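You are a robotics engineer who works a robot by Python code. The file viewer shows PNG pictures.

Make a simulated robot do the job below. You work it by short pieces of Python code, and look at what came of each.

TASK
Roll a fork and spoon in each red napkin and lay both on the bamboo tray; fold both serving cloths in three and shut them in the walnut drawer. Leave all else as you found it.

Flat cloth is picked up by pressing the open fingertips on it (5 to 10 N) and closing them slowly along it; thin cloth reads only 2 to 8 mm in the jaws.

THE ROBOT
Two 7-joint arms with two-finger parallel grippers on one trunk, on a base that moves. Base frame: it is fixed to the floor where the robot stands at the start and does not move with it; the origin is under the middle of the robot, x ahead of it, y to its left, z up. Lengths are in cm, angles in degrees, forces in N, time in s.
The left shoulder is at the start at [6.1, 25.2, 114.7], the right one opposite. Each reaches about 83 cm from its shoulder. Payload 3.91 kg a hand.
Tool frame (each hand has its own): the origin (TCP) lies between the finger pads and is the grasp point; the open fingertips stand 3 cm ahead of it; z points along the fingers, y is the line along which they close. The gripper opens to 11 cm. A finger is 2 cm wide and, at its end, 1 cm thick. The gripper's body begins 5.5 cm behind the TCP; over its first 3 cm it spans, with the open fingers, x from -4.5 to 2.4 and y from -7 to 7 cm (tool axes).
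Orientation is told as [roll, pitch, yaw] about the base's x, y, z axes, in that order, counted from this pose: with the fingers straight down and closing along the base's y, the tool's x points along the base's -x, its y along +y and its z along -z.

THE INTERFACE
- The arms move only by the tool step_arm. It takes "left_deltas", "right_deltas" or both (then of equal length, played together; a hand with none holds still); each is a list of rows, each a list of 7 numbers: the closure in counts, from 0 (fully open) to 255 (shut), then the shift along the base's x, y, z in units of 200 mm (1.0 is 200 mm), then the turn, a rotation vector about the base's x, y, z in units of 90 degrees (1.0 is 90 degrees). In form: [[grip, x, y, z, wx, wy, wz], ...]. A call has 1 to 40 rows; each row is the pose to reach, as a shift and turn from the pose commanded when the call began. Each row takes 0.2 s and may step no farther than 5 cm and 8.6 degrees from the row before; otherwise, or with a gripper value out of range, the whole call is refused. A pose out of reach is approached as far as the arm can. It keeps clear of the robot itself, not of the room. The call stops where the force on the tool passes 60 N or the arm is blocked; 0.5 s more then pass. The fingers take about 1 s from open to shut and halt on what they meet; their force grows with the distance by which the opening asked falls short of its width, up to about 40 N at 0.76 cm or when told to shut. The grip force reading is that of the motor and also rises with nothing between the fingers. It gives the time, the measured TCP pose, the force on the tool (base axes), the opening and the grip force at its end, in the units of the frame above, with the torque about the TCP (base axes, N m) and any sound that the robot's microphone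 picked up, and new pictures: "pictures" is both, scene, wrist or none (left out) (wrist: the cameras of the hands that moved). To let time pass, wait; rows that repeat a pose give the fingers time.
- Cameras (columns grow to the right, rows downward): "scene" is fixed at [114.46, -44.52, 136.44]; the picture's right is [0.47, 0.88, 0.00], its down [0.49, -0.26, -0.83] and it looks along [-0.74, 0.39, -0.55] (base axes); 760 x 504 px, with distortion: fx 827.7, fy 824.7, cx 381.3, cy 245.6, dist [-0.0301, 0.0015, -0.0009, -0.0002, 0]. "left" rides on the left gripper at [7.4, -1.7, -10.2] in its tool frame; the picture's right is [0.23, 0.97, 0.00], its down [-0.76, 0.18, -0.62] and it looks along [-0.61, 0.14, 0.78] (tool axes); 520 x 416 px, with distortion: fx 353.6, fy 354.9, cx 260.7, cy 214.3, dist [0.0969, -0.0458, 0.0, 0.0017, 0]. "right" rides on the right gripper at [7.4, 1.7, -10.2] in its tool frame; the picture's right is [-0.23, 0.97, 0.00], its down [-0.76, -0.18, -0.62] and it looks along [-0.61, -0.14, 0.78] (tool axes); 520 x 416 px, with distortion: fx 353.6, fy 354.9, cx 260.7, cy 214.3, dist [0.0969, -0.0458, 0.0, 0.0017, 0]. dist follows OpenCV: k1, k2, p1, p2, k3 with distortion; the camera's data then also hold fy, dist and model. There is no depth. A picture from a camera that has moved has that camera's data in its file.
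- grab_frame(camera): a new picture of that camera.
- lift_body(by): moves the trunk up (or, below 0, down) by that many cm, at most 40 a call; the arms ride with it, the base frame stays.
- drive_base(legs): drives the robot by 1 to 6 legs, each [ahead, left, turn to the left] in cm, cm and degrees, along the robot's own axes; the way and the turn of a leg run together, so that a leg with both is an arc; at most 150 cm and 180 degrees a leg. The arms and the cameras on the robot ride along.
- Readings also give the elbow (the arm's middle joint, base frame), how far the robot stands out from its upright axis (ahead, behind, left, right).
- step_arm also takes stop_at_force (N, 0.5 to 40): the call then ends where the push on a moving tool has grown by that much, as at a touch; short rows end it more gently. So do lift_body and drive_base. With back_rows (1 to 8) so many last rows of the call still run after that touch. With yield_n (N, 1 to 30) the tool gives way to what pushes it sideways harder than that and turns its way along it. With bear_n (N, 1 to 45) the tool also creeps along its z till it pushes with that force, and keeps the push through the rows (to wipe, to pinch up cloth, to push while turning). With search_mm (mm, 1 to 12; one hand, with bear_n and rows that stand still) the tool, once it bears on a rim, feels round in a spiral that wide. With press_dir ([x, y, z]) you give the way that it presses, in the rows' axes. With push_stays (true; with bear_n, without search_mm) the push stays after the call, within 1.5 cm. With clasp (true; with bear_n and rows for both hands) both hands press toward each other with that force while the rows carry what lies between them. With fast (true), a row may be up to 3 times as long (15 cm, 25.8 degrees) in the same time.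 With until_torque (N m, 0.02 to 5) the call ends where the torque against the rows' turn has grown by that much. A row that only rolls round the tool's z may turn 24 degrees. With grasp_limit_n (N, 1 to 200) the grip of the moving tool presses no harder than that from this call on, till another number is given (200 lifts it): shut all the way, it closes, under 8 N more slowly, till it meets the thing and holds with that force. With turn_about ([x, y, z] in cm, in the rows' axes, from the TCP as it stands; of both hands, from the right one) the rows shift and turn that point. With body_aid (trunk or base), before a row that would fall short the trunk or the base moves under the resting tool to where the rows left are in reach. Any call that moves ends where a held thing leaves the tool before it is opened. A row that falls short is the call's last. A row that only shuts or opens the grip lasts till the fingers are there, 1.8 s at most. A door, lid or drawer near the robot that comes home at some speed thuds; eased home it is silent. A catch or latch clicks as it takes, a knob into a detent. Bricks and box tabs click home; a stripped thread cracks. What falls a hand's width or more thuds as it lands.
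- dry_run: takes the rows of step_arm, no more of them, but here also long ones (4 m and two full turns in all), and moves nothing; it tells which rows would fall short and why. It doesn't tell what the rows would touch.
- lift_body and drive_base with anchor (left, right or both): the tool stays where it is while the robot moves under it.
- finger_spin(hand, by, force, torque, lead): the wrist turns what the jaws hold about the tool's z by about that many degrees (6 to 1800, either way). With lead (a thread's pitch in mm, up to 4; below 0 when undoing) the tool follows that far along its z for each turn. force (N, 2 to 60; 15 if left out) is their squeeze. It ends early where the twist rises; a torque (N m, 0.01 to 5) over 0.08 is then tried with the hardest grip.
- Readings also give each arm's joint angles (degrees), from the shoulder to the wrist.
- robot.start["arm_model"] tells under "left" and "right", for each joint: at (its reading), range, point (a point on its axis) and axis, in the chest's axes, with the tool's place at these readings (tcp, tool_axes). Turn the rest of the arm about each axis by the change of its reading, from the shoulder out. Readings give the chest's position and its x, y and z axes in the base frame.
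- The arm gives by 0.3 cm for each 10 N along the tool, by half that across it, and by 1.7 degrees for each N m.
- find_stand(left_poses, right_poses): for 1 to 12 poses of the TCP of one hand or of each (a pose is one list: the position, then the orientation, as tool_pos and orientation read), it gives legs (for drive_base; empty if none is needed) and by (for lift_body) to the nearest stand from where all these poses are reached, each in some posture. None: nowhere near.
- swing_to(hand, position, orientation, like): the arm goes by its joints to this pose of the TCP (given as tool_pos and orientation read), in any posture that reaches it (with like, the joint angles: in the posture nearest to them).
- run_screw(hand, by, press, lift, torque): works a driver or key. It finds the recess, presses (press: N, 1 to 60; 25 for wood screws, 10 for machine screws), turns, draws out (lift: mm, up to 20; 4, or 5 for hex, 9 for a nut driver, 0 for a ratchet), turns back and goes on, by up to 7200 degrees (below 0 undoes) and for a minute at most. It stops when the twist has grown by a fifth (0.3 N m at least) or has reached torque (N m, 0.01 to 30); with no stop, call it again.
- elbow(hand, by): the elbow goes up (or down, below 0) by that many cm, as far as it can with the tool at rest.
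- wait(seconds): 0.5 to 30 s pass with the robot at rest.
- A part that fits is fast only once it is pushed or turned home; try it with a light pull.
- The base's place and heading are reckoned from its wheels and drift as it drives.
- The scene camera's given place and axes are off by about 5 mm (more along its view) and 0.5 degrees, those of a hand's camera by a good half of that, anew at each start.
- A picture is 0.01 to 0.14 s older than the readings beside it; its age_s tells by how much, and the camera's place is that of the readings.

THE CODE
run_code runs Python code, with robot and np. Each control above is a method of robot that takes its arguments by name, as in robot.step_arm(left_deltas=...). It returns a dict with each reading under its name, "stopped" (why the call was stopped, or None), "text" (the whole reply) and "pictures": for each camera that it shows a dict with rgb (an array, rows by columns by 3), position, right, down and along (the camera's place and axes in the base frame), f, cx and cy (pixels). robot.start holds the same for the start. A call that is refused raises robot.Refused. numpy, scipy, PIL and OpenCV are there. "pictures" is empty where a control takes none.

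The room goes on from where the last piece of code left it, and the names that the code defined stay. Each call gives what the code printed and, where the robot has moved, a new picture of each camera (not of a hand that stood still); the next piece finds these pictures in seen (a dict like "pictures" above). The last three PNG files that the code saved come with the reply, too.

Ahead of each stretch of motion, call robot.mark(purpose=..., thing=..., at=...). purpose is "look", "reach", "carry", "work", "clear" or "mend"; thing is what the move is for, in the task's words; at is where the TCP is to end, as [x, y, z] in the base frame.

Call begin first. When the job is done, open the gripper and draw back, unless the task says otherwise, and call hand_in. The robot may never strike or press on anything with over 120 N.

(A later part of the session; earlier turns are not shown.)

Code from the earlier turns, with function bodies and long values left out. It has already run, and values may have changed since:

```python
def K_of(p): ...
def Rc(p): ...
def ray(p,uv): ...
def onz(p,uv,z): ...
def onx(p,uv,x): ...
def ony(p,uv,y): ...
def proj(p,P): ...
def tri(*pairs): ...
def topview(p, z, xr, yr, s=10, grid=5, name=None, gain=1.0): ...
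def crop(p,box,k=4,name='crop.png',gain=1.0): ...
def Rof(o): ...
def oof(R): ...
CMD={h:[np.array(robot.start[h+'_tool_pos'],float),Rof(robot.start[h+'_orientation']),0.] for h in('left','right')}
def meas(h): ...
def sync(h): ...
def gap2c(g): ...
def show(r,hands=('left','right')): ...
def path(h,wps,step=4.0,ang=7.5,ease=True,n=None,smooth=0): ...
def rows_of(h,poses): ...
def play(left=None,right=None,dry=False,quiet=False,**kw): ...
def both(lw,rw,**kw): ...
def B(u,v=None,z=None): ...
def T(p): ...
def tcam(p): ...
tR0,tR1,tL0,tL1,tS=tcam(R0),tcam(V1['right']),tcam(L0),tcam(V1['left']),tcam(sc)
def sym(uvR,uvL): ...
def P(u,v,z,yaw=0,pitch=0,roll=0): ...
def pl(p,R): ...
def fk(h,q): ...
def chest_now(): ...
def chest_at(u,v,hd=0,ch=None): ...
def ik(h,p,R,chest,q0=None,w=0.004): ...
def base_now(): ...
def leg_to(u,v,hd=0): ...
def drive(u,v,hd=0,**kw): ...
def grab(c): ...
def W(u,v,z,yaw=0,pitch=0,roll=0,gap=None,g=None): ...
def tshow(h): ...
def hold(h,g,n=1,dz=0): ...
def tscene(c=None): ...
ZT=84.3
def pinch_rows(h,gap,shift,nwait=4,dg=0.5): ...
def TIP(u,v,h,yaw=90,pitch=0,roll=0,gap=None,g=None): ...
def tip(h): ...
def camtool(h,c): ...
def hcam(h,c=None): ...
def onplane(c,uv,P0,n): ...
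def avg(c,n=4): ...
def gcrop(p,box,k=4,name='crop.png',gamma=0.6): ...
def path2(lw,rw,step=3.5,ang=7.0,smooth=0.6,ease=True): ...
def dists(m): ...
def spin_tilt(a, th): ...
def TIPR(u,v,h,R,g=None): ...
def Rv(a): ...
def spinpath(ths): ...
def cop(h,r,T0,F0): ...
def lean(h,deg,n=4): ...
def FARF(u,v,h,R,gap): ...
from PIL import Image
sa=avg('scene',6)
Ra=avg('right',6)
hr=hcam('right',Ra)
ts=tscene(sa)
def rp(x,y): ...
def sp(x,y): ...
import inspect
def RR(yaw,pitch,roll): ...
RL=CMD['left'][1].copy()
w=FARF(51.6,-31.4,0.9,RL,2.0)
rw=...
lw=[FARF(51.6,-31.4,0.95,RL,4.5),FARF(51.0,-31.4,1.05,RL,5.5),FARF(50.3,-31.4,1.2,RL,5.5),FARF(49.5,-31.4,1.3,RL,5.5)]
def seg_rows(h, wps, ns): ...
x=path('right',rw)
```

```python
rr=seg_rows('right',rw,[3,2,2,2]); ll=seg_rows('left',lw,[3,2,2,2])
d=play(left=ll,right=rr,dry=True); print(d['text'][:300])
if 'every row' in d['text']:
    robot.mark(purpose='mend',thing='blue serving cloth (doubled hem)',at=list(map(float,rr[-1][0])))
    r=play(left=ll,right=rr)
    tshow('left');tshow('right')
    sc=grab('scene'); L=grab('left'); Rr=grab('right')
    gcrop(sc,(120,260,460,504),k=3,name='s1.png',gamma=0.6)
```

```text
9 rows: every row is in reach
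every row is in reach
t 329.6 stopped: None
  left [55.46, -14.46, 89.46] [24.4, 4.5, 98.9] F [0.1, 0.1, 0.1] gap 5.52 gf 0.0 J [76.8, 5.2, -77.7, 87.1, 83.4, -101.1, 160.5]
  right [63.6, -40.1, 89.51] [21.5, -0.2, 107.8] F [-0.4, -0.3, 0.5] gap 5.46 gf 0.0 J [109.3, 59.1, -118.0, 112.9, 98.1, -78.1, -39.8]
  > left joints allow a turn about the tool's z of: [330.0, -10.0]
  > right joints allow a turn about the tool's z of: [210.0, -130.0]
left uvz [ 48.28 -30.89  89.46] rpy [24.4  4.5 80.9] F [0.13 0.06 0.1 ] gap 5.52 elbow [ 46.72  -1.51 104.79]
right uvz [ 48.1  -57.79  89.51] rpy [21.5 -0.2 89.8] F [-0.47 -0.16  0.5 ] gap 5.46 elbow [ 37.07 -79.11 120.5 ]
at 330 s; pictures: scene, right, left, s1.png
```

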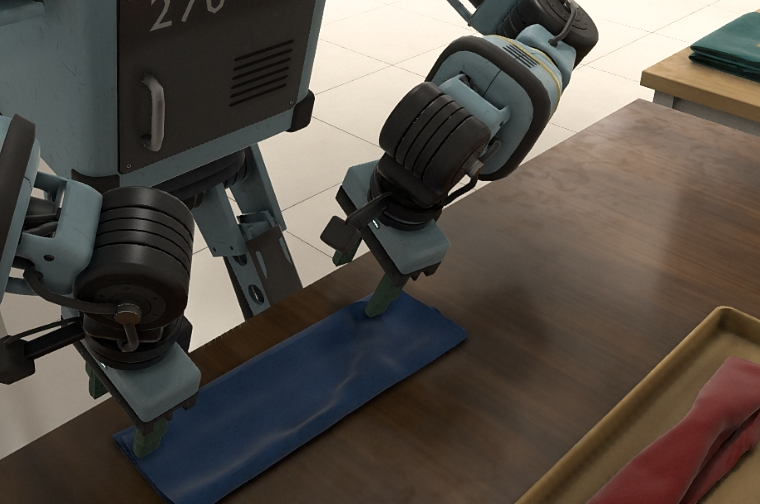

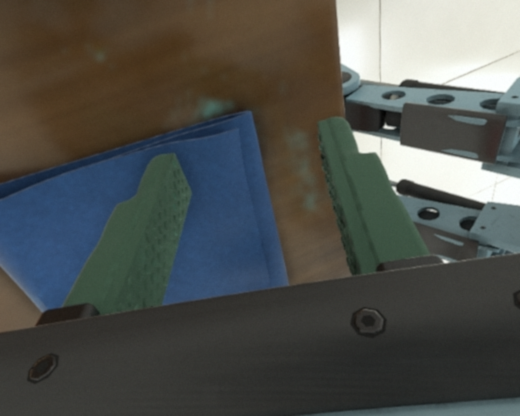

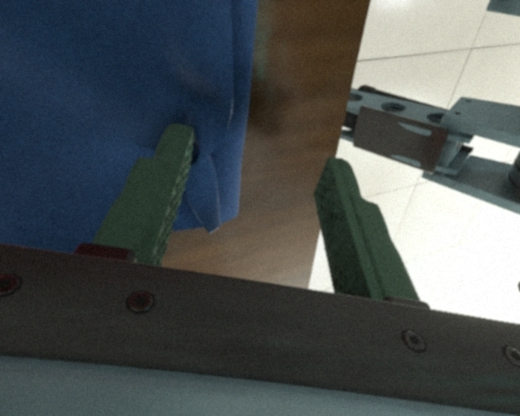

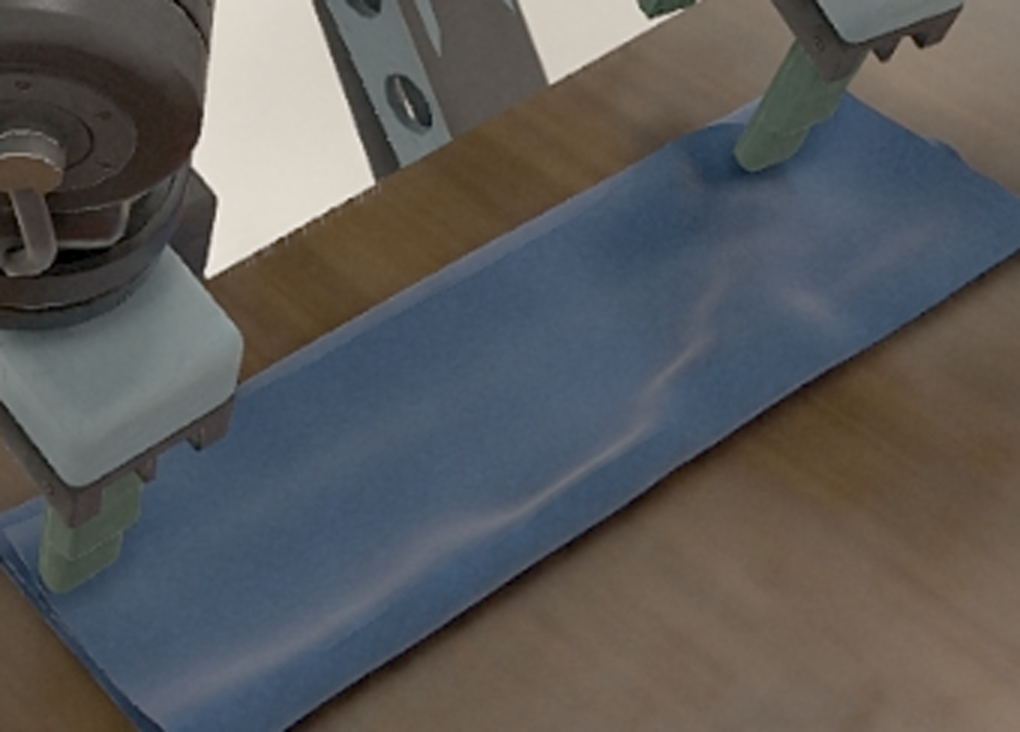

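```python
La=avg('left',6)
gcrop(La,(130,40,300,260),k=5,name='l.png',gamma=0.65)
sa=avg('scene',6)
gcrop(sa,(320,260,460,370),k=7,name='s1.png',gamma=0.55)
```

```text
at 330 s; pictures: l.png, s1.png
```

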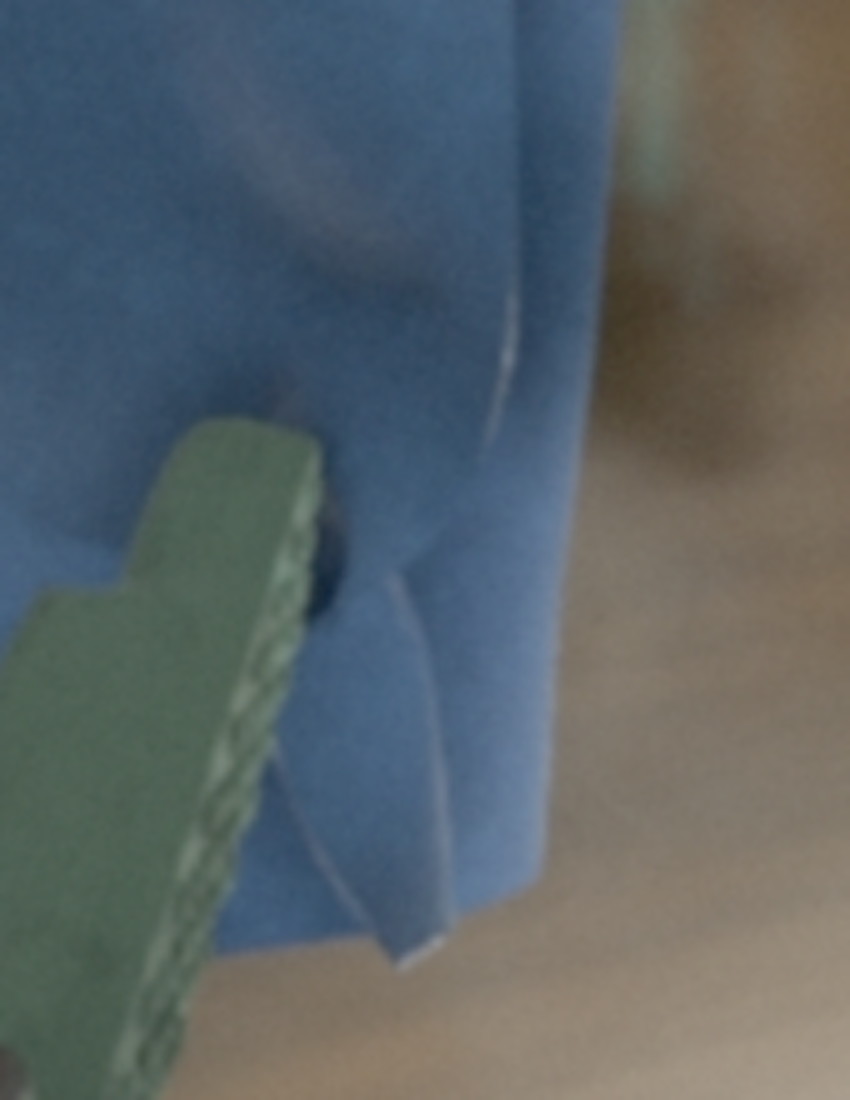

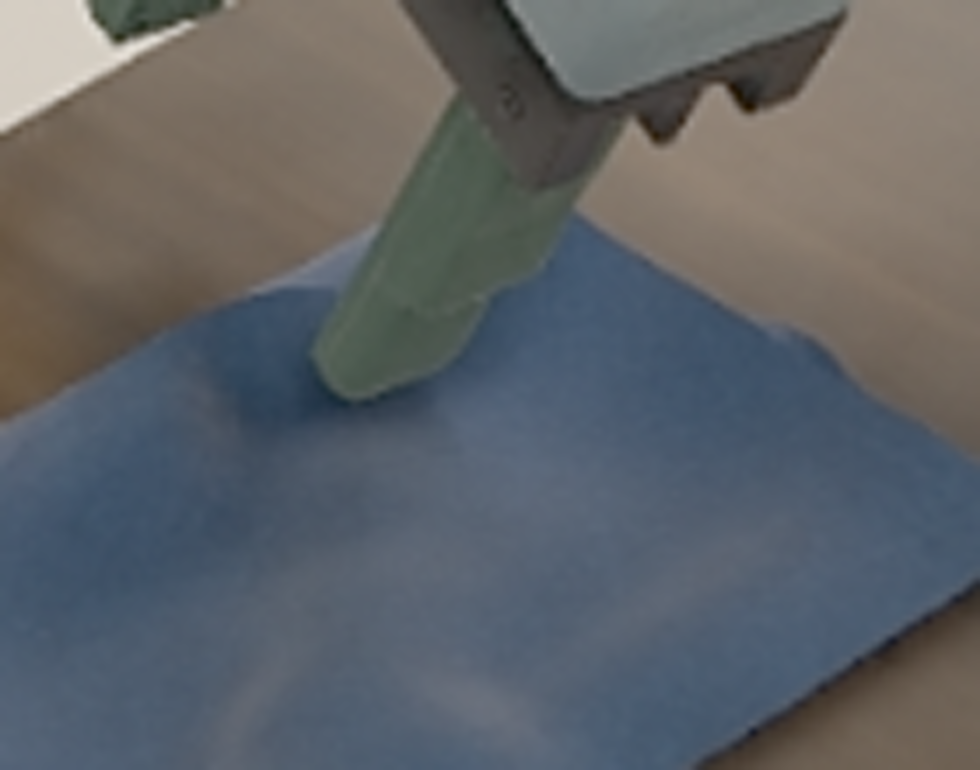

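```python
lw1=seg_rows('left',[FARF(49.2,-29.5,1.15,RL,5.5),FARF(48.6,-27.0,1.2,RL,5.5),FARF(48.3,-25.0,2.2,RL,5.5)],[2,2,1])
sv=[CMD['left'][0].copy(),CMD['left'][1].copy(),CMD['left'][2]]
CMD['left']=[lw1[-1][0],lw1[-1][1],lw1[-1][2]]
lw2=path('left',[TIP(48,-21,9,60,0,12,gap=5.5),TIP(63,-6.5,20,0,0,0,gap=5)],smooth=0.6)
CMD['left']=sv
ll=lw1+lw2
rr=hold('right',CMD['right'][2],4)+path('right',[TIP(47.5,-57,7,90,0,15,gap=5.5),TIP(49,-55,18,90,0,0,gap=5.5)],n=len(ll)-4,smooth=0.6)
print(len(ll),len(rr))
d=play(left=ll,right=rr,dry=True); print(d['text'][:400])
```

```text
19 19
19 rows: every row is in reach
every row is in reach
at 330 s; pictures: scene
```

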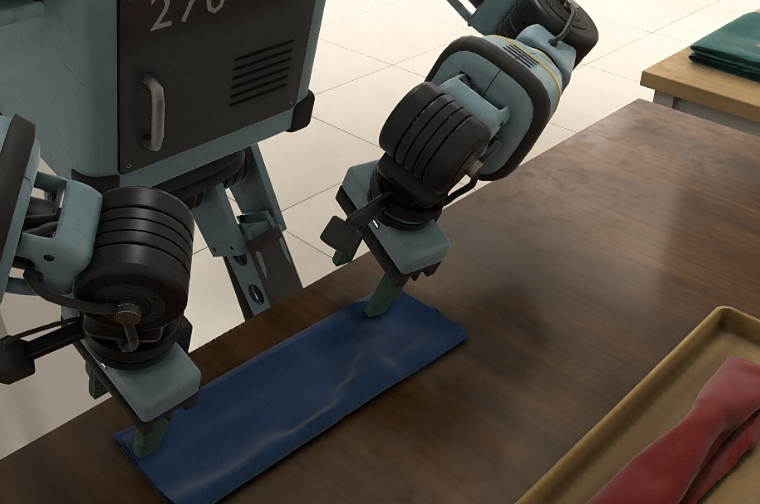

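```python
robot.mark(purpose='clear',thing='blue serving cloth',at=list(map(float,ll[-1][0])))
r=play(left=ll,right=rr)
tshow('left');tshow('right')
sa=avg('scene',5)
topview(tscene(sa),ZT+0.6,(35,75),(-70,-15),s=16,name='top.png',gain=1.5)
gcrop(sa,(320,260,480,380),k=6,name='s1.png',gamma=0.55)
```

```text
t 334.0 stopped: None
  left [61.89, 13.37, 107.31] [-0.3, 0.2, 18.0] F [-0.3, -0.3, 0.2] gap 5.22 gf 0.0 J [103.4, 40.5, -76.3, 99.6, 89.2, -101.3, 58.6]
  right [63.56, -37.17, 105.31] [-0.4, -0.1, 107.8] F [0.0, -0.2, 0.2] gap 5.46 gf 0.0 J [128.8, 66.5, -108.4, 132.2, 96.9, -85.1, -25.6]
  > left joints allow a turn about the tool's z of: [230.0, -110.0]
  > right joints allow a turn about the tool's z of: [200.0, -140.0]
left uvz [ 62.99  -6.41 107.31] rpy [-0.3  0.2  0. ] F [-0.38 -0.19  0.2 ] gap 5.22 elbow [ 44.8   17.82 120.31]
right uvz [ 48.96 -54.99 105.31] rpy [-0.4 -0.1 89.8] F [-0.06 -0.19  0.2 ] gap 5.46 elbow [ 32.78 -81.31 126.39]
at 334 s; pictures: scene, right, left, top.png, s1.png
```

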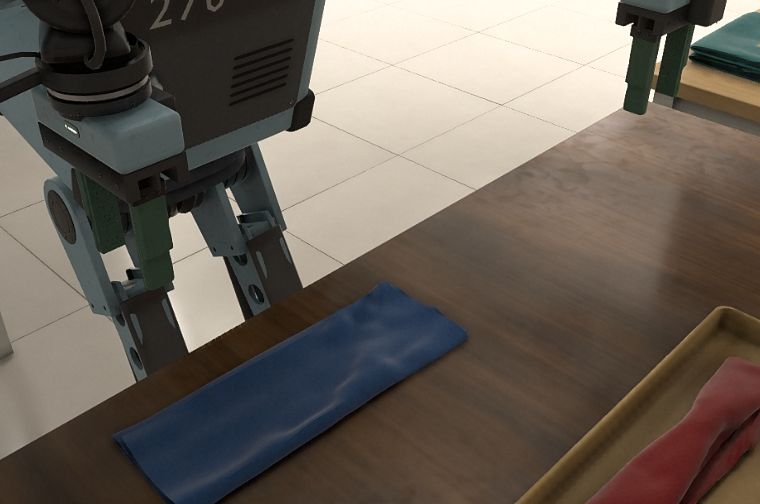

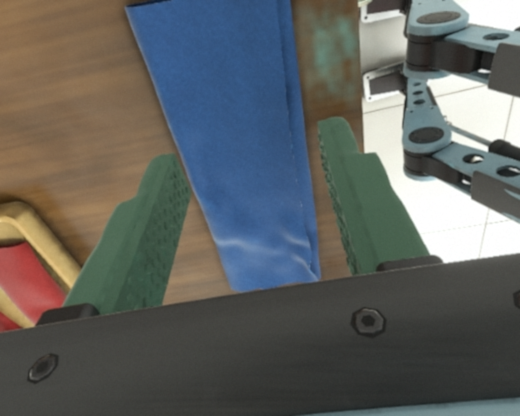

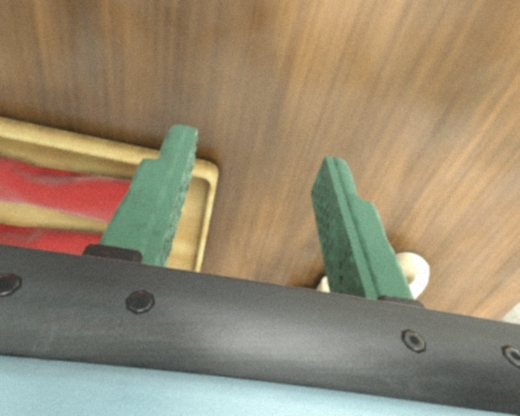

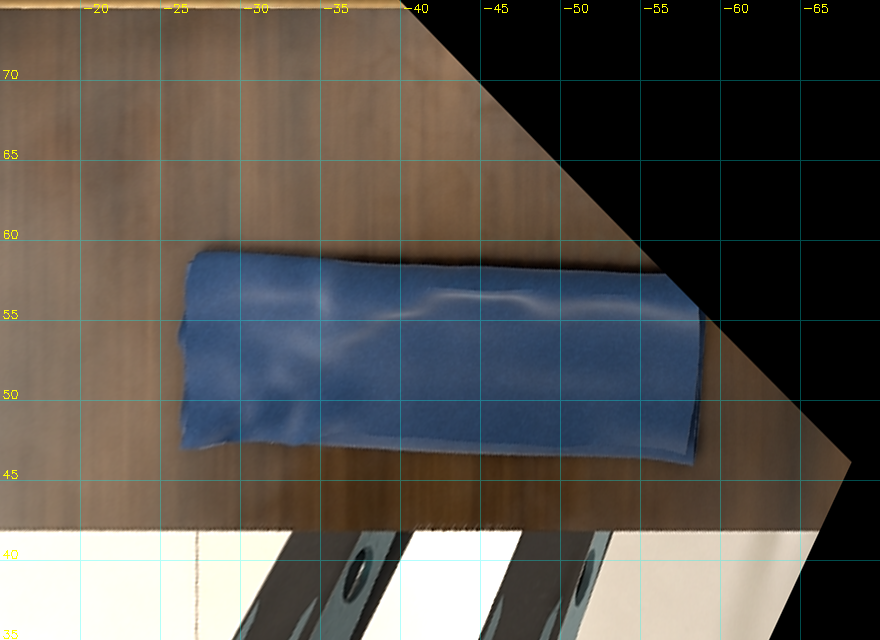

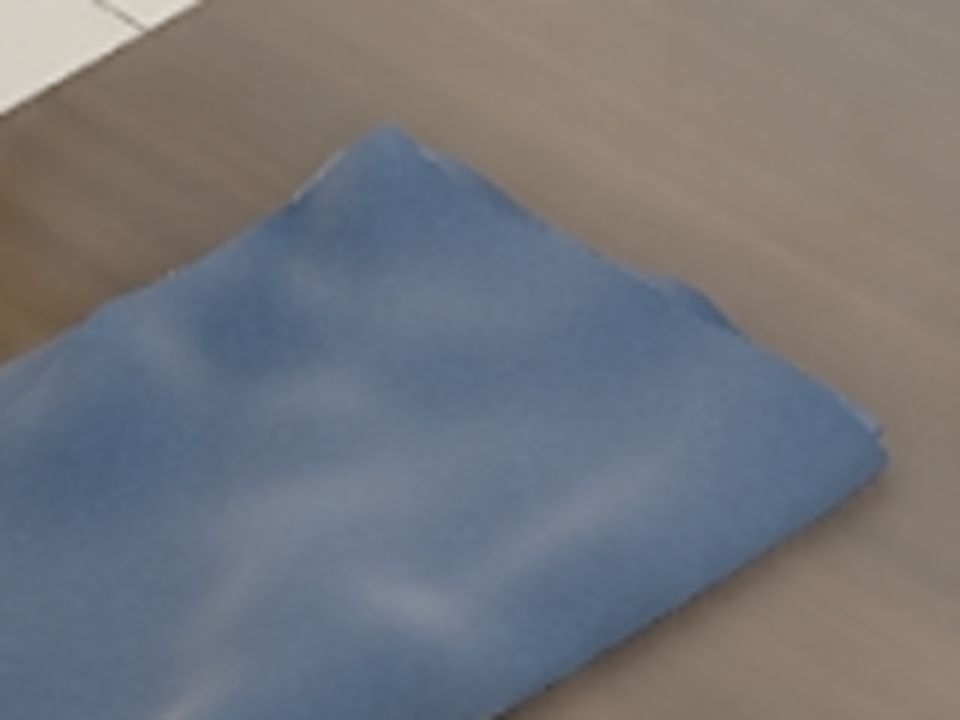

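```python
robot.mark(purpose='reach',thing='cream serving cloth',at=list(map(float,B(74,17,107.3))))
r=drive(25,-3,0)
sync() if 'h' not in inspect.signature(sync).parameters else None
tshow('left');tshow('right')
La=avg('left',5); hl=hcam('left',La)
Image.fromarray(La['rgb']).resize((1040,832),Image.LANCZOS).save('l.png')
topview(hl,ZT+1,(70,110),(-5,36),s=20,name='top.png')
```

```text
t 336.8 stopped: None
  left [64.87, 39.3, 107.32] [-0.2, 0.1, 18.3] F [-0.1, 0.2, -0.1] gap 5.22 gf 0.1 J [103.4, 40.5, -76.4, 99.7, 89.1, -101.3, 58.8]
  right [66.81, -11.21, 105.3] [-0.4, -0.2, 108.0] F [-0.2, -0.1, 0.2] gap 5.46 gf 0.0 J [128.8, 66.4, -108.4, 132.2, 96.9, -85.1, -25.6]
base (table axes) [24.94 -2.55  0.  ] 0.5 stands out [54.0, 28.0, 52.0, 62.0]
left uvz [ 73.84  17.33 107.32] rpy [-0.2  0.1  0.3] F [-0.03  0.22 -0.1 ] gap 5.22 elbow [ 55.57  41.56 120.33]
right uvz [ 60.08 -31.31 105.3 ] rpy [-0.4 -0.2 90. ] F [-0.22 -0.03  0.2 ] gap 5.46 elbow [ 44.08 -57.63 126.41]
Traceback (most recent call last):
  File "code112", line 6, in <module>
    Image.fromarray(La['rgb']).resize((1040,832),Image.LANCZOS).save('l.png')
    ~~~~~~~~~~~~~~~^^^^^^^^^^^
TypeError: Cannot handle this data type: (1, 1, 3), <f8
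at 337 s; pictures: scene, right, left
```

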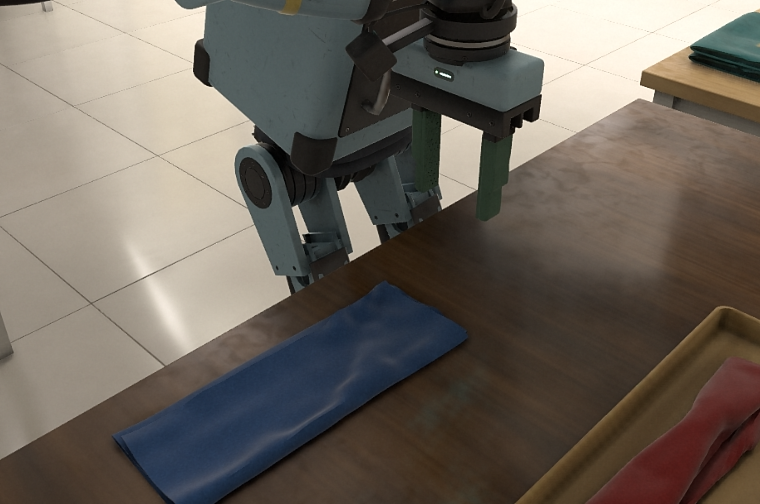

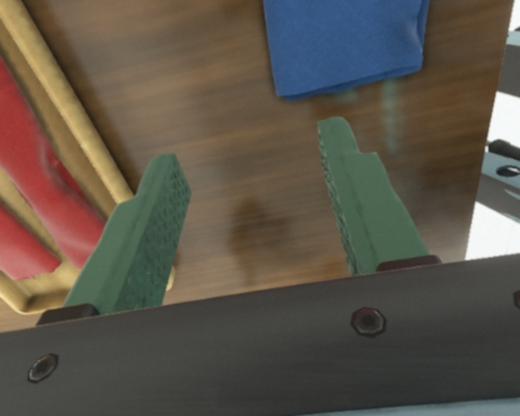

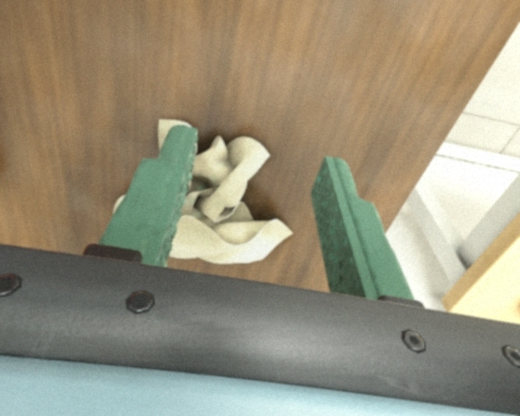

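```python
La['rgb']=np.clip(La['rgb'],0,255).astype(np.uint8); hl=hcam('left',La); C1=hl
crop(La,(100,100,310,280),k=5,name='l.png')
topview(hl,ZT+1.5,(75,110),(-3,32),s=24,name='top.png')
```

```text
at 337 s; pictures: l.png, top.png
```

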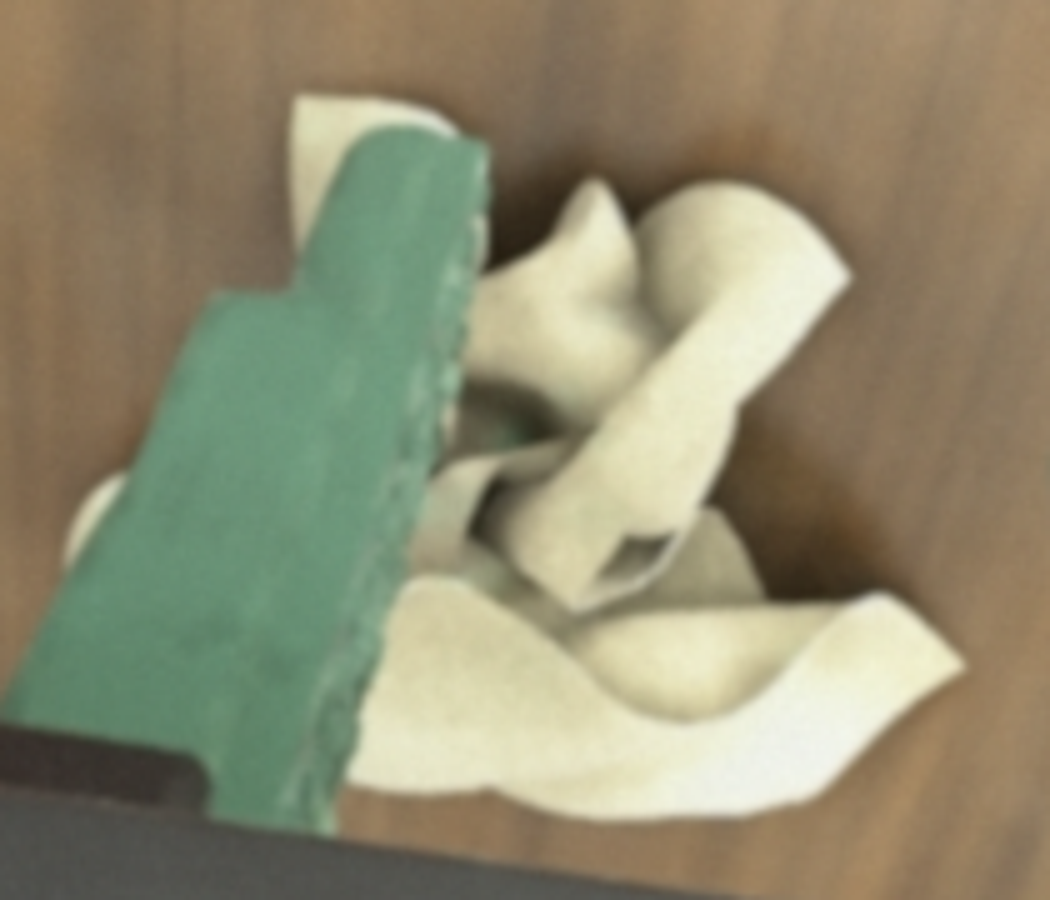

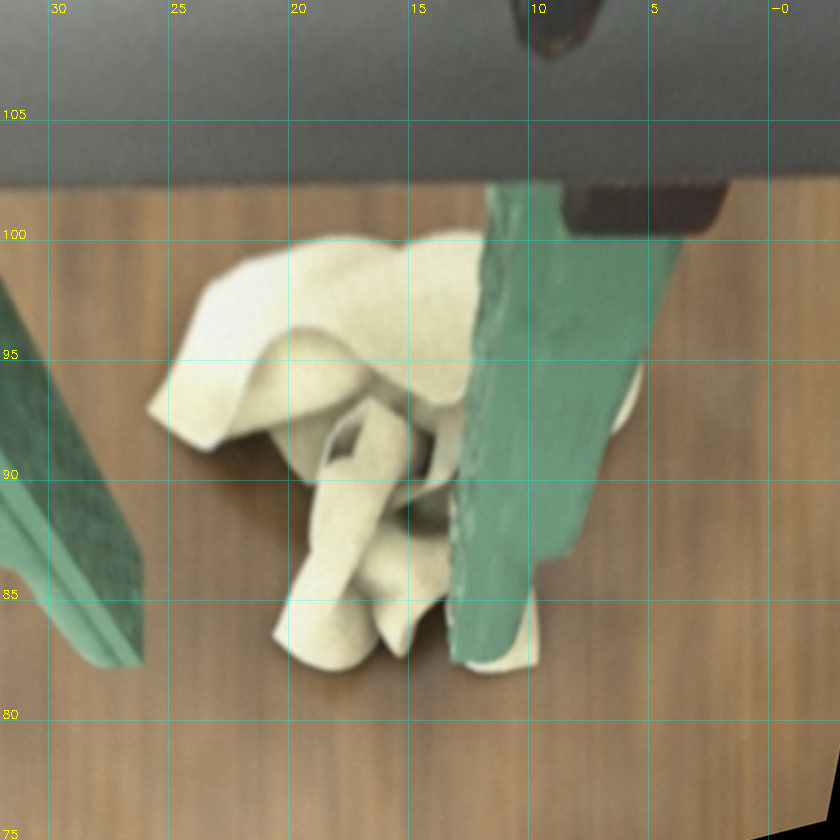

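```python
cands=[]
for k,v in list(globals().items()):
    if isinstance(v,dict) and 'rgb' in v and 'position' in v:
        cands.append((k,v))
    elif isinstance(v,dict) and 'pictures' in v and isinstance(v['pictures'],dict):
        for kk,vv in v['pictures'].items(): cands.append((k+'.'+kk,vv))
for k,v in cands:
    im=np.asarray(v['rgb']).astype(float)
    if im.shape[1]==760: continue
    m=(im[...,0]>190)&(im[...,1]>185)&(im[...,2]>140)&(im[...,0]-im[...,2]>15)&(abs(im[...,0]-im[...,1])<12)
    print(k,np.round(v['position'],1),np.round(v['along'],2),m.sum())
```

```text
c [ 63.  -67.  135.8] [ 0.14  0.72 -0.68] 852
L0 [ 37.  10. 113.] [ 0.61  0.14 -0.78] 130
R0 [ 24.  -17.4 107.5] [ 0.61 -0.14 -0.78] 19895
tR0 [ 17.5 -24.  107.5] [ 0.53 -0.32 -0.78] 19895
tR1 [ 18.6 -36.4 132. ] [ 0.58 -0.55 -0.6 ] 944
tL0 [ 38.3  -1.9 113. ] [ 0.62 -0.06 -0.78] 130
tL1 [ 31.5  13.6 130.8] [ 0.73  0.14 -0.66] 23506
cL [ 57.7   2.1 100.2] [-0.32  0.53 -0.78] 212
cl [ 55.  -17.   91.7] [ 0.07 -0.97 -0.22] 1076
cr [ 56.6 -65.   99. ] [-0.13  0.59 -0.79] 4
ctR [  7.3   1.7 -10.3] [-0.61 -0.14  0.78] 86
ctL [  7.2  -1.6 -10.3] [-0.61  0.14  0.78] 4437
VB1 [ 72.2 -64.2 114.5] [ 0.62 -0.03 -0.78] 16
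VB2 [ 79.3 -63.1 103.2] [ 0.79 -0.14 -0.6 ] 21
LA [ 60.6   1.  112.2] [-0.14 -0.83 -0.53] 5597
LB [ 55.7 -10.2 110.2] [-0.14 -0.91 -0.38] 6494
LB2 [ 55.7 -10.2 110.2] [-0.14 -0.91 -0.38] 4883
LAs [ 60.6   1.  122.2] [-0.14 -0.83 -0.53] 5597
LC [ 54.1 -22.1 112.1] [-0.14 -0.88 -0.46] 4303
RA [ 48.  -43.9  97.3] [0.44 0.78 0.44] 358
RB [ 49.8 -28.1 102.2] [0.42 0.74 0.52] 555
L [ 62.1 -20.   98.6] [-0.53  0.48 -0.7 ] 10488
Rr [ 67.9 -46.5  99.6] [-0.34  0.53 -0.78] 7
La [ 58.3  35.5 117.6] [ 0.53  0.32 -0.79] 21460
Ra [ 72.9 -44.8  98. ] [-0.37  0.52 -0.77] 9
hr [ 55.1 -65.4  98.2] [-0.2   0.61 -0.77] 9
hl [ 66.7  15.8 117.6] [ 0.6   0.14 -0.79] 21460
C1 [ 66.7  15.8 117.6] [ 0.6   0.14 -0.79] 21460
at 337 s; pictures: none, as the robot has not moved
```

```python
for nm,c_ in [('a',tL1),('b',tL0),('c',tR1)]:
    q=proj(c_,np.array([[90,15,ZT+3]]))[0]; print(nm,q)
q=proj(tL1,np.array([[90,15,ZT+3]]))[0]
crop(tL1,(int(q[0]-60),int(q[1]-45),int(q[0]+60),int(q[1]+45)),k=8,name='a.png')
```

```text
a [210.8  239.73]
b [412.98 380.06]
c [-10000. -10000.]
at 337 s; pictures: a.png
```

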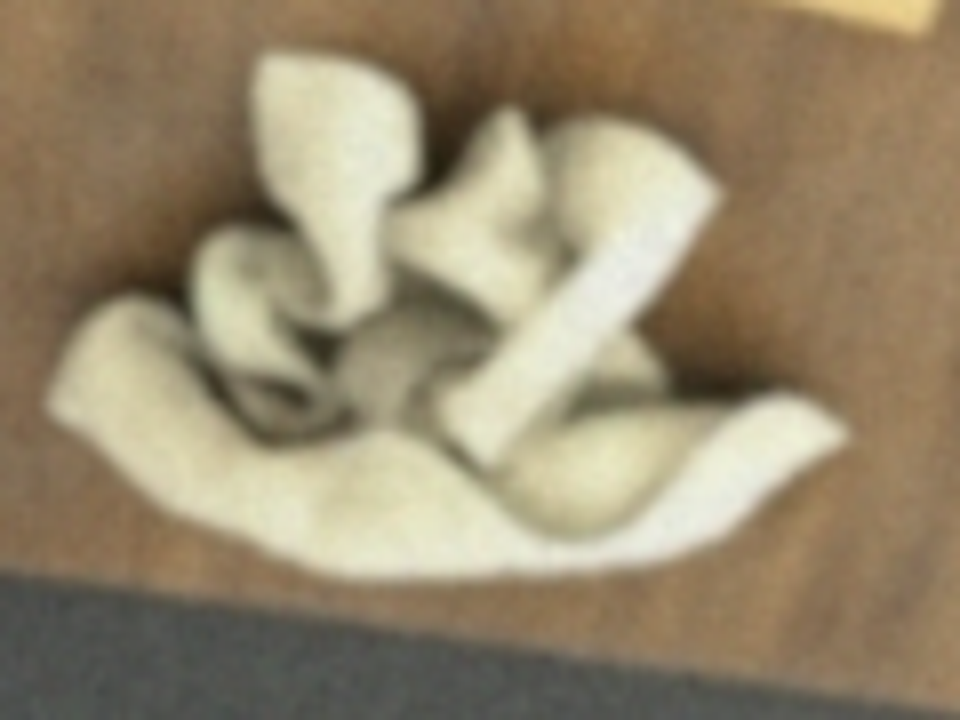

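```python
x0,y0=int(q[0]-60),int(q[1]-45)
def ap(x,y): return (x0+x/8-0.44,y0+y/8-0.44)
def bp(x,y): return (100+x/5-0.4,100+y/5-0.4)
pts={'K1':((258,55),(295,97)),'K2':((722,190),(852,275)),'K3':((848,435),(966,664)),'mid tip':((512,103),(597,177)),'loop end':((488,467),(577,610)),'K2 round':((600,118),(725,182)),'K3 fold':((790,393),(882,592)),'far ridge':((385,432),(430,577))}
for k,(a,b) in pts.items():
    print(k,tri((tL1,ap(*a)),(C1,bp(*b))))
print('K4',onz(tL1,ap(50,405),ZT+1),onz(tL1,ap(50,405),ZT+3))
```

```text
K1 (array([83.45,  8.68, 83.9 ]), [0.55, 0.55])
K2 (array([83.39, 20.15, 85.83]), [0.52, 0.52])
K3 (array([92.66, 25.33, 85.74]), [0.57, 0.57])
mid tip (array([83.51, 14.81, 84.04]), [0.51, 0.51])
loop end (array([89.32, 15.92, 90.71]), [0.59, 0.59])
K2 round (array([82.45, 17.11, 85.03]), [0.7, 0.7])
K3 fold (array([91.45, 23.21, 85.41]), [0.26, 0.26])
far ridge (array([90.39, 13.11, 89.34]), [0.4, 0.4])
K4 [97.53  3.73 85.3 ] [94.64  4.16 87.3 ]
at 337 s; pictures: none, as the robot has not moved
```

```python
ll=path('left',[TIP(80.5,25.5,5.5,25,0,-45,gap=3.5)])
d=play(left=ll,dry=True); print(d['text'][:300])
if 'every row' in d['text']:
    robot.mark(purpose='reach',thing='cream serving cloth (corner)',at=list(map(float,ll[-1][0])))
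    r=play(left=ll)
    tshow('left')
    def A(c,n=5):
        p=avg(c,n); p['rgb']=np.clip(p['rgb'],0,255).astype(np.uint8); return p
    La=A('left'); C2=hcam('left',La)
    crop(La,(0,0,520,330),k=2,name='l.png')
```

```text
9 rows: every row is in reach
every row is in reach
t 339.1 stopped: None
  left [67.24, 50.8, 91.9] [-45.0, -0.3, 43.0] F [-0.2, -0.2, 0.0] gap 3.42 gf 0.1 J [69.7, 58.2, -63.4, 84.9, 108.4, -51.6, 32.7]
  > left joints allow a turn about the tool's z of: [200.0, -140.0]
left uvz [79.65 27.54 91.9 ] rpy [-45.   -0.3  25. ] F [-0.25 -0.13  0.  ] gap 3.42 elbow [ 44.94  49.01 110.38]
at 339 s; pictures: scene, left, l.png
```

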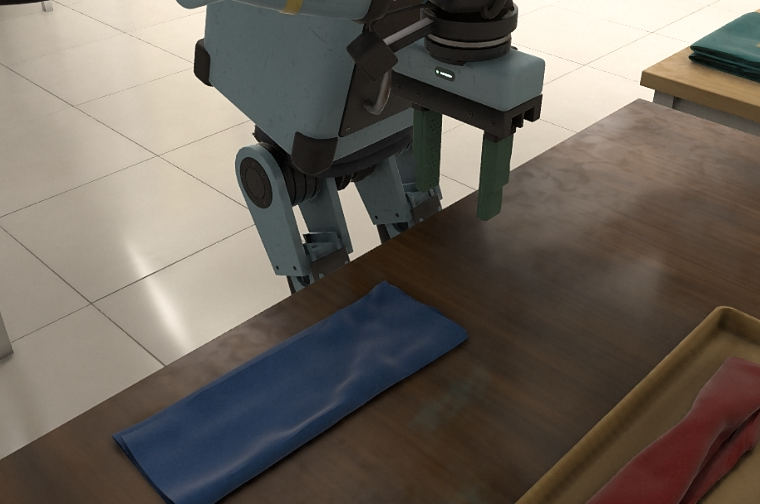

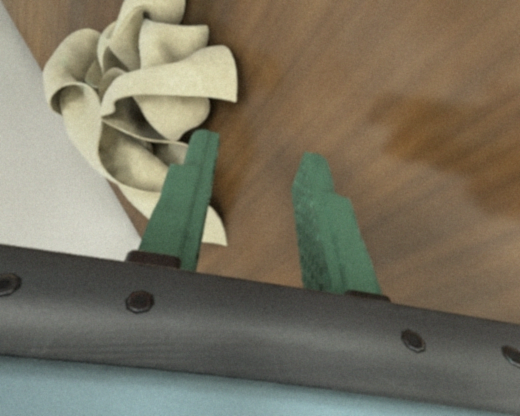

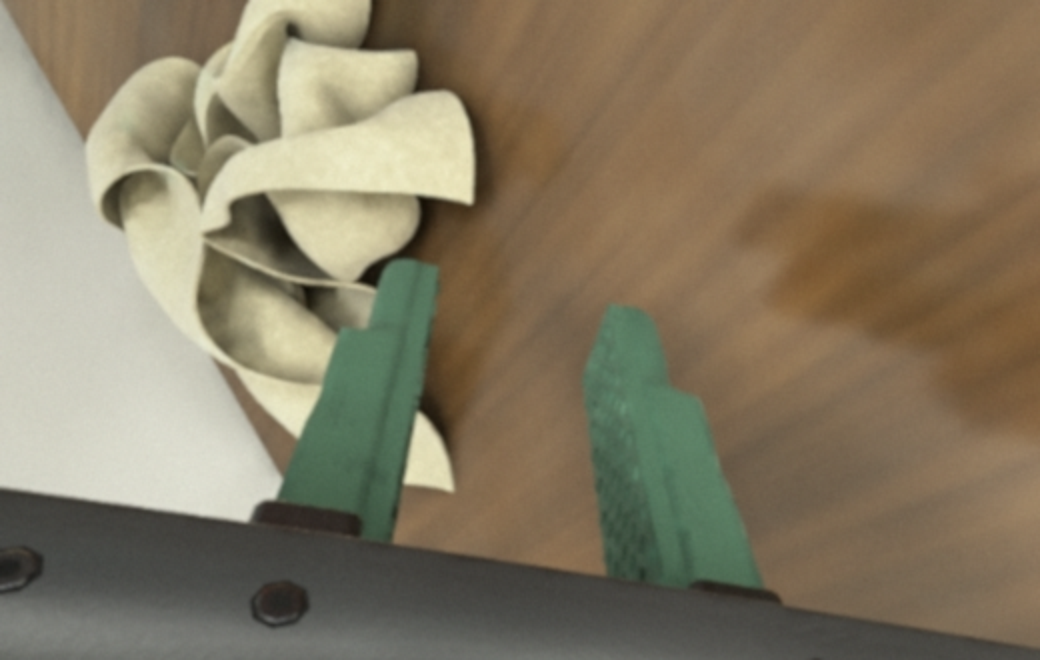

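```python
def cp(x,y): return (x/2-0.25,y/2-0.25)
print('K2',tri((C1,bp(852,275)),(C2,cp(473,204))))
print('K3',tri((C1,bp(966,664)),(C2,cp(454,491))))
print('loop end',tri((C1,bp(577,610)),(C2,cp(203,232))))
print('mid tip',tri((C1,bp(597,177)),(C2,cp(415,52))))
# edge curve by epipolar search
def curve3(e1,e2,c1,c2,n=12):
    e1=np.array(e1,float); e2=np.array(e2,float)
    def dens(e,m=200):
        s=np.r_[0,np.cumsum(np.linalg.norm(np.diff(e,axis=0),axis=1))]; t=np.linspace(0,s[-1],m)
        return np.c_[np.interp(t,s,e[:,0]),np.interp(t,s,e[:,1])]
    d1=dens(e1,n); d2=dens(e2,120)
    for a in d1:
        best=min(((tri((c1,a),(c2,b))) for b in d2),key=lambda x:x[1][0])
        print(np.round(best[0]-[0,0,ZT],2),best[1][0])
print('side edge')
curve3([bp(852,275),bp(800,335),bp(740,405)],[cp(473,204),cp(420,196),cp(350,191),cp(280,190),cp(240,197)],C1,C2,5)
print('bottom edge')
curve3([bp(852,275),bp(815,230),bp(770,195),bp(725,182)],[cp(473,204),cp(474,160),cp(468,115),cp(455,94),cp(430,90)],C1,C2,5)
crop(La,(90,20,260,140),k=6,name='l.png')
```

```text
K2 (array([83.68, 20.75, 85.62]), [0.12, 0.12])
K3 (array([94.09, 26.42, 84.42]), [0.09, 0.09])
loop end (array([89.32, 16.5 , 90.66]), [0.02, 0.02])
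mid tip (array([83.45, 15.35, 84.36]), [0.13, 0.13])
side edge
[83.68 20.75  1.32] 0.12
[84.17 20.26  1.77] 0.0
[84.41 19.74  2.84] 0.0
[84.7  19.26  3.78] 0.0
[85.07 18.81  4.54] 0.01
bottom edge
[83.48 20.67  1.47] 0.0
[83.05 20.03  1.24] 0.0
[82.66 19.34  1.11] 0.0
[82.32 18.59  1.15] 0.0
[82.65 17.86  0.58] 0.1
at 339 s; pictures: l.png
```

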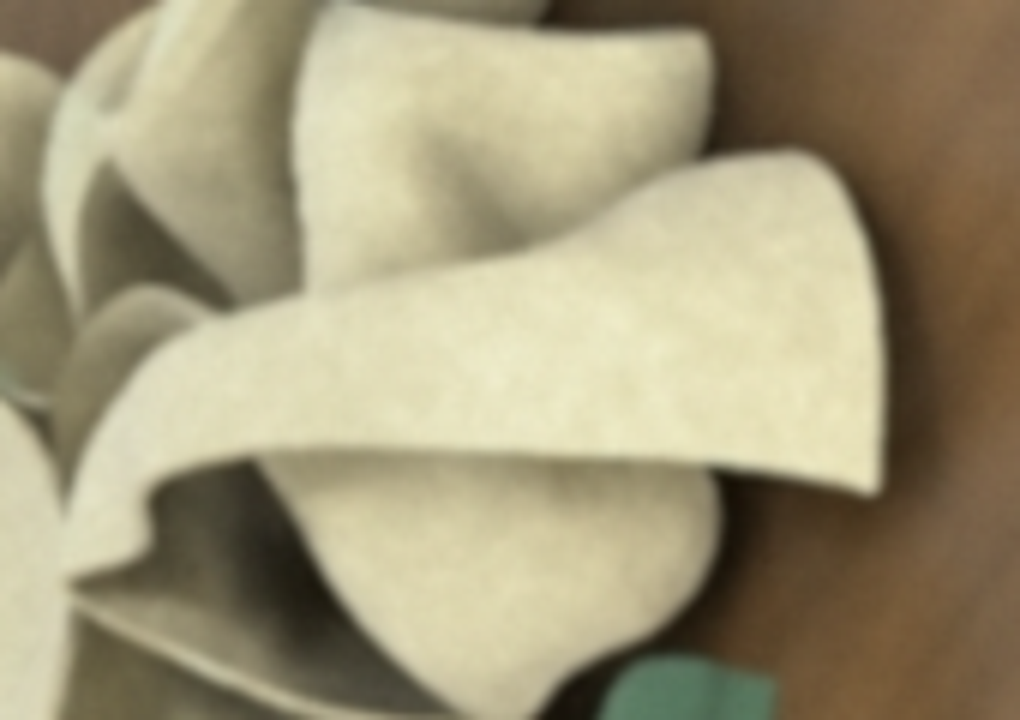

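```python
Rz18=np.array([[np.cos(np.radians(18)),-np.sin(np.radians(18)),0],[np.sin(np.radians(18)),np.cos(np.radians(18)),0],[0,0,1]])
def toT(w): return T(w[0]), Rz18.T@w[1]
def clear(w,gap=3.6):
    p,R=toT(w)
    pts={'body':[(x,y,z) for x in(-4.5,2.4) for y in(-7,7) for z in(-5.5,-8.5)],'tips':[(x,y,3) for x in(-1,1) for y in(-gap/2-1,gap/2+1)],'cam':[(x,y,z) for x in(5.5,10) for y in(-4,4) for z in(-8.5,-13)],'wrist':[(5.5*np.cos(a),5.5*np.sin(a),-10) for a in np.linspace(0,6.28,12)]}
    return {k:round(min((p+R@np.array(q))[2] for q in v)-ZT,2) for k,v in pts.items()}
G=TIP(83.45,18.8,1.55,78,54,-4,gap=3.6)
p,R=toT(G); print(p,R,clear(G))
tp=p+3*R[:,2]
for nm,q_ in [('K2',(83.68,20.75,1.32)),('s1',(84.17,20.26,1.77)),('s2',(84.41,19.74,2.84)),('s3',(84.7,19.26,3.78)),('b1',(83.05,20.03,1.24)),('b2',(82.66,19.34,1.11)),('b3',(82.32,18.59,1.15))]:
    print(nm,np.round(R.T@(np.array(q_)+[0,0,ZT]-tp),2))
pre=(G[0]-4.5*G[1][:,2]+np.array([0,0,0.3]),G[1],G[2])
ll=path('left',[pre])
d=play(left=ll+[G],dry=True); print(len(ll),d['text'][:600])
print(min(min(clear(w).values()) for w in ll))
```

```text
[83.75 21.21 87.61] [[-0.12 -0.99 -0.1 ]
 [-0.57  0.15 -0.8 ]
 [ 0.81 -0.04 -0.59]] {'body': np.float64(2.61), 'tips': np.float64(0.63), 'cam': np.float64(12.58), 'wrist': np.float64(4.84)}
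K2 [-1.34  0.08 -1.46]
s1 [-0.75 -0.5  -1.37]
s2 [ 0.39 -0.86 -1.61]
s3 [ 1.39 -1.26 -1.8 ]
b1 [-0.91  0.59 -0.77]
b2 [-0.57  0.88 -0.1 ]
b3 [-0.06  1.1   0.52]
13 rows: every row is in reach
12 every row is in reach
2.93
at 339 s; pictures: scene
```

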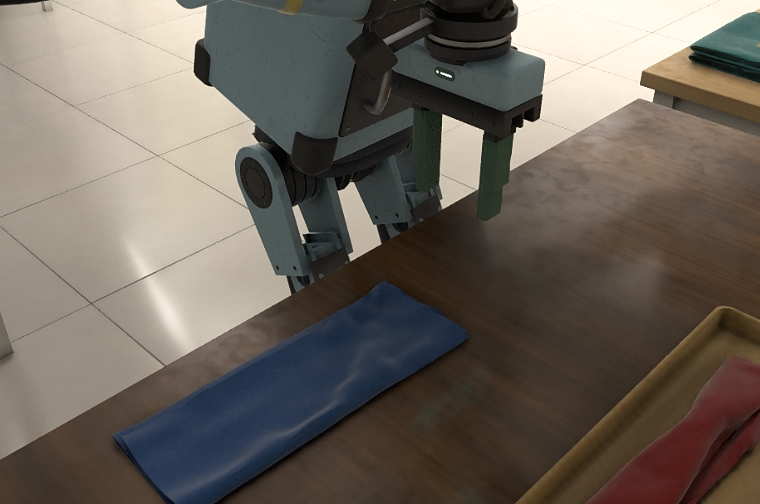

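```python
robot.mark(purpose='reach',thing='cream serving cloth (corner)',at=list(map(float,G[0])))
r=play(left=ll)
tshow('left')
La=A('left'); C3=hcam('left',La)
im=La['rgb'].copy()
import cv2
for q_ in [(83.68,20.75,1.32),(84.41,19.74,2.84),(82.32,18.59,1.15)]:
    x=proj(C3,np.array([np.array(q_)+[0,0,ZT]]))[0]; cv2.circle(im,(int(round(x[0])),int(round(x[1]))),2,(255,0,0),-1)
Image.fromarray(im).resize((1040,832),Image.LANCZOS).save('l.png')
```

```text
t 341.9 stopped: None
  left [72.39, 49.72, 90.5] [-4.0, 54.2, 95.9] F [0.0, 0.2, -0.1] gap 3.42 gf 0.1 J [82.7, 28.5, -65.7, 27.5, 122.5, -90.5, 69.9]
  > left joints allow a turn about the tool's z of: [240.0, -100.0]
left uvz [84.21 24.92 90.5 ] rpy [-4.  54.2 77.9] F [ 0.06  0.19 -0.1 ] gap 3.42 elbow [ 56.7   35.72 109.91]
at 342 s; pictures: scene, left, l.png
```

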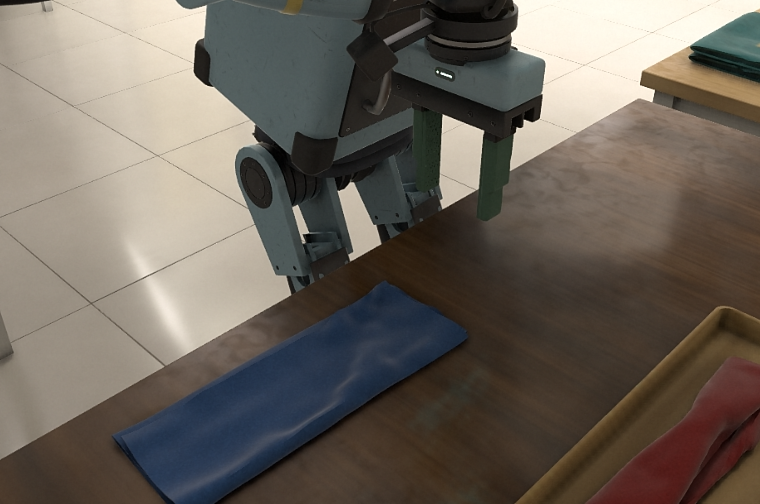

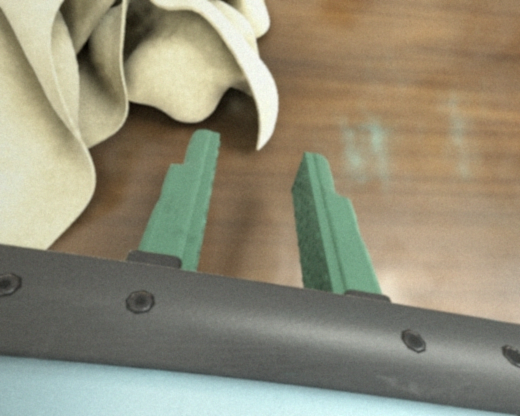

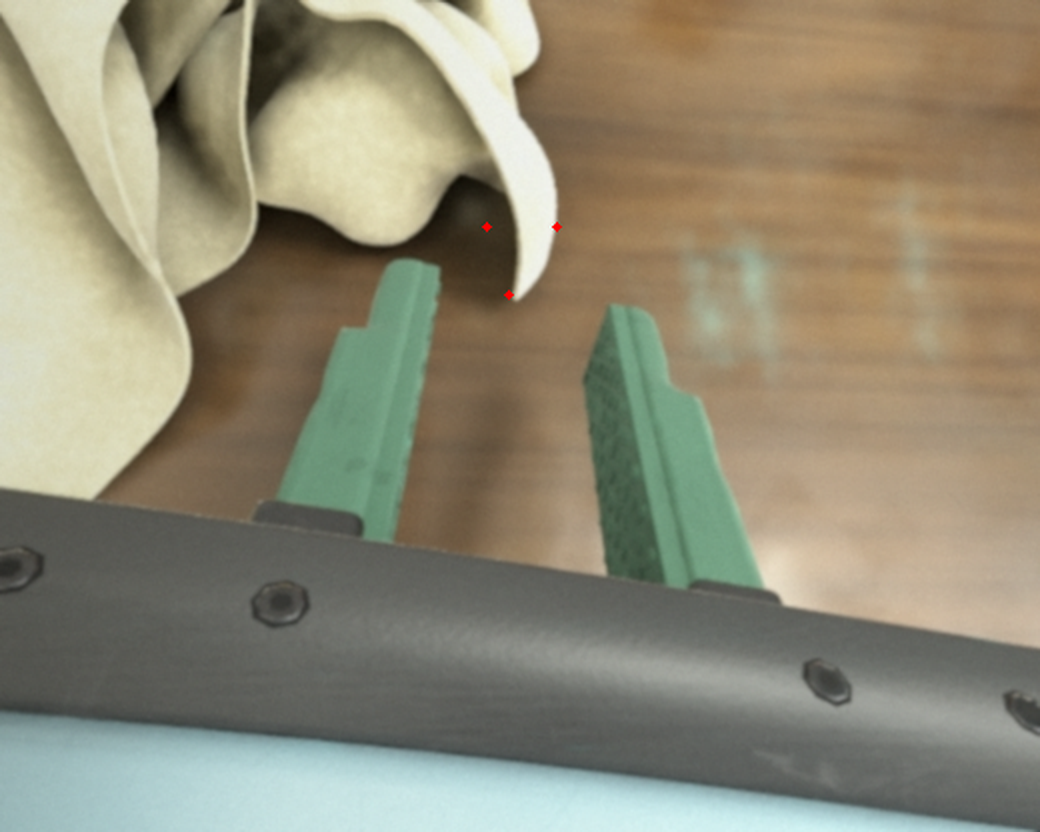

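```python
print(tri((C2,cp(473,204)),(C3,cp(516,300))),tri((C1,bp(852,275)),(C3,cp(516,300))))
G=TIP(83.25,18.45,1.4,78,54,-4,gap=3.4); print(clear(G))
ll=seg_rows('left',[G,(G[0],G[1],255)],[4,3])+[(G[0],G[1],255)]*2
robot.mark(purpose='reach',thing='cream serving cloth (corner)',at=list(map(float,G[0])))
r=play(left=ll)
tshow('left')
La=A('left'); Image.fromarray(La['rgb']).resize((1040,832),Image.LANCZOS).save('l.png')
```

```text
(array([83.53, 21.01, 85.94]), [0.04, 0.04]) (array([83.54, 20.78, 85.52]), [0.09, 0.09])
{'body': np.float64(2.46), 'tips': np.float64(0.48), 'cam': np.float64(12.43), 'wrist': np.float64(4.69)}
t 349.6 stopped: None
  left [73.01, 45.75, 87.44] [-4.2, 54.1, 95.7] F [0.0, 0.1, 0.0] gap 0.21 gf 6.9 J [79.6, 27.8, -68.8, 33.3, 124.9, -83.4, 71.7]
  > left joints allow a turn about the tool's z of: [240.0, -100.0]
left uvz [83.57 20.95 87.44] rpy [-4.2 54.1 77.7] F [0.03 0.1  0.  ] gap 0.21 elbow [ 56.16  35.29 108.1 ]
at 350 s; pictures: scene, left, l.png
```

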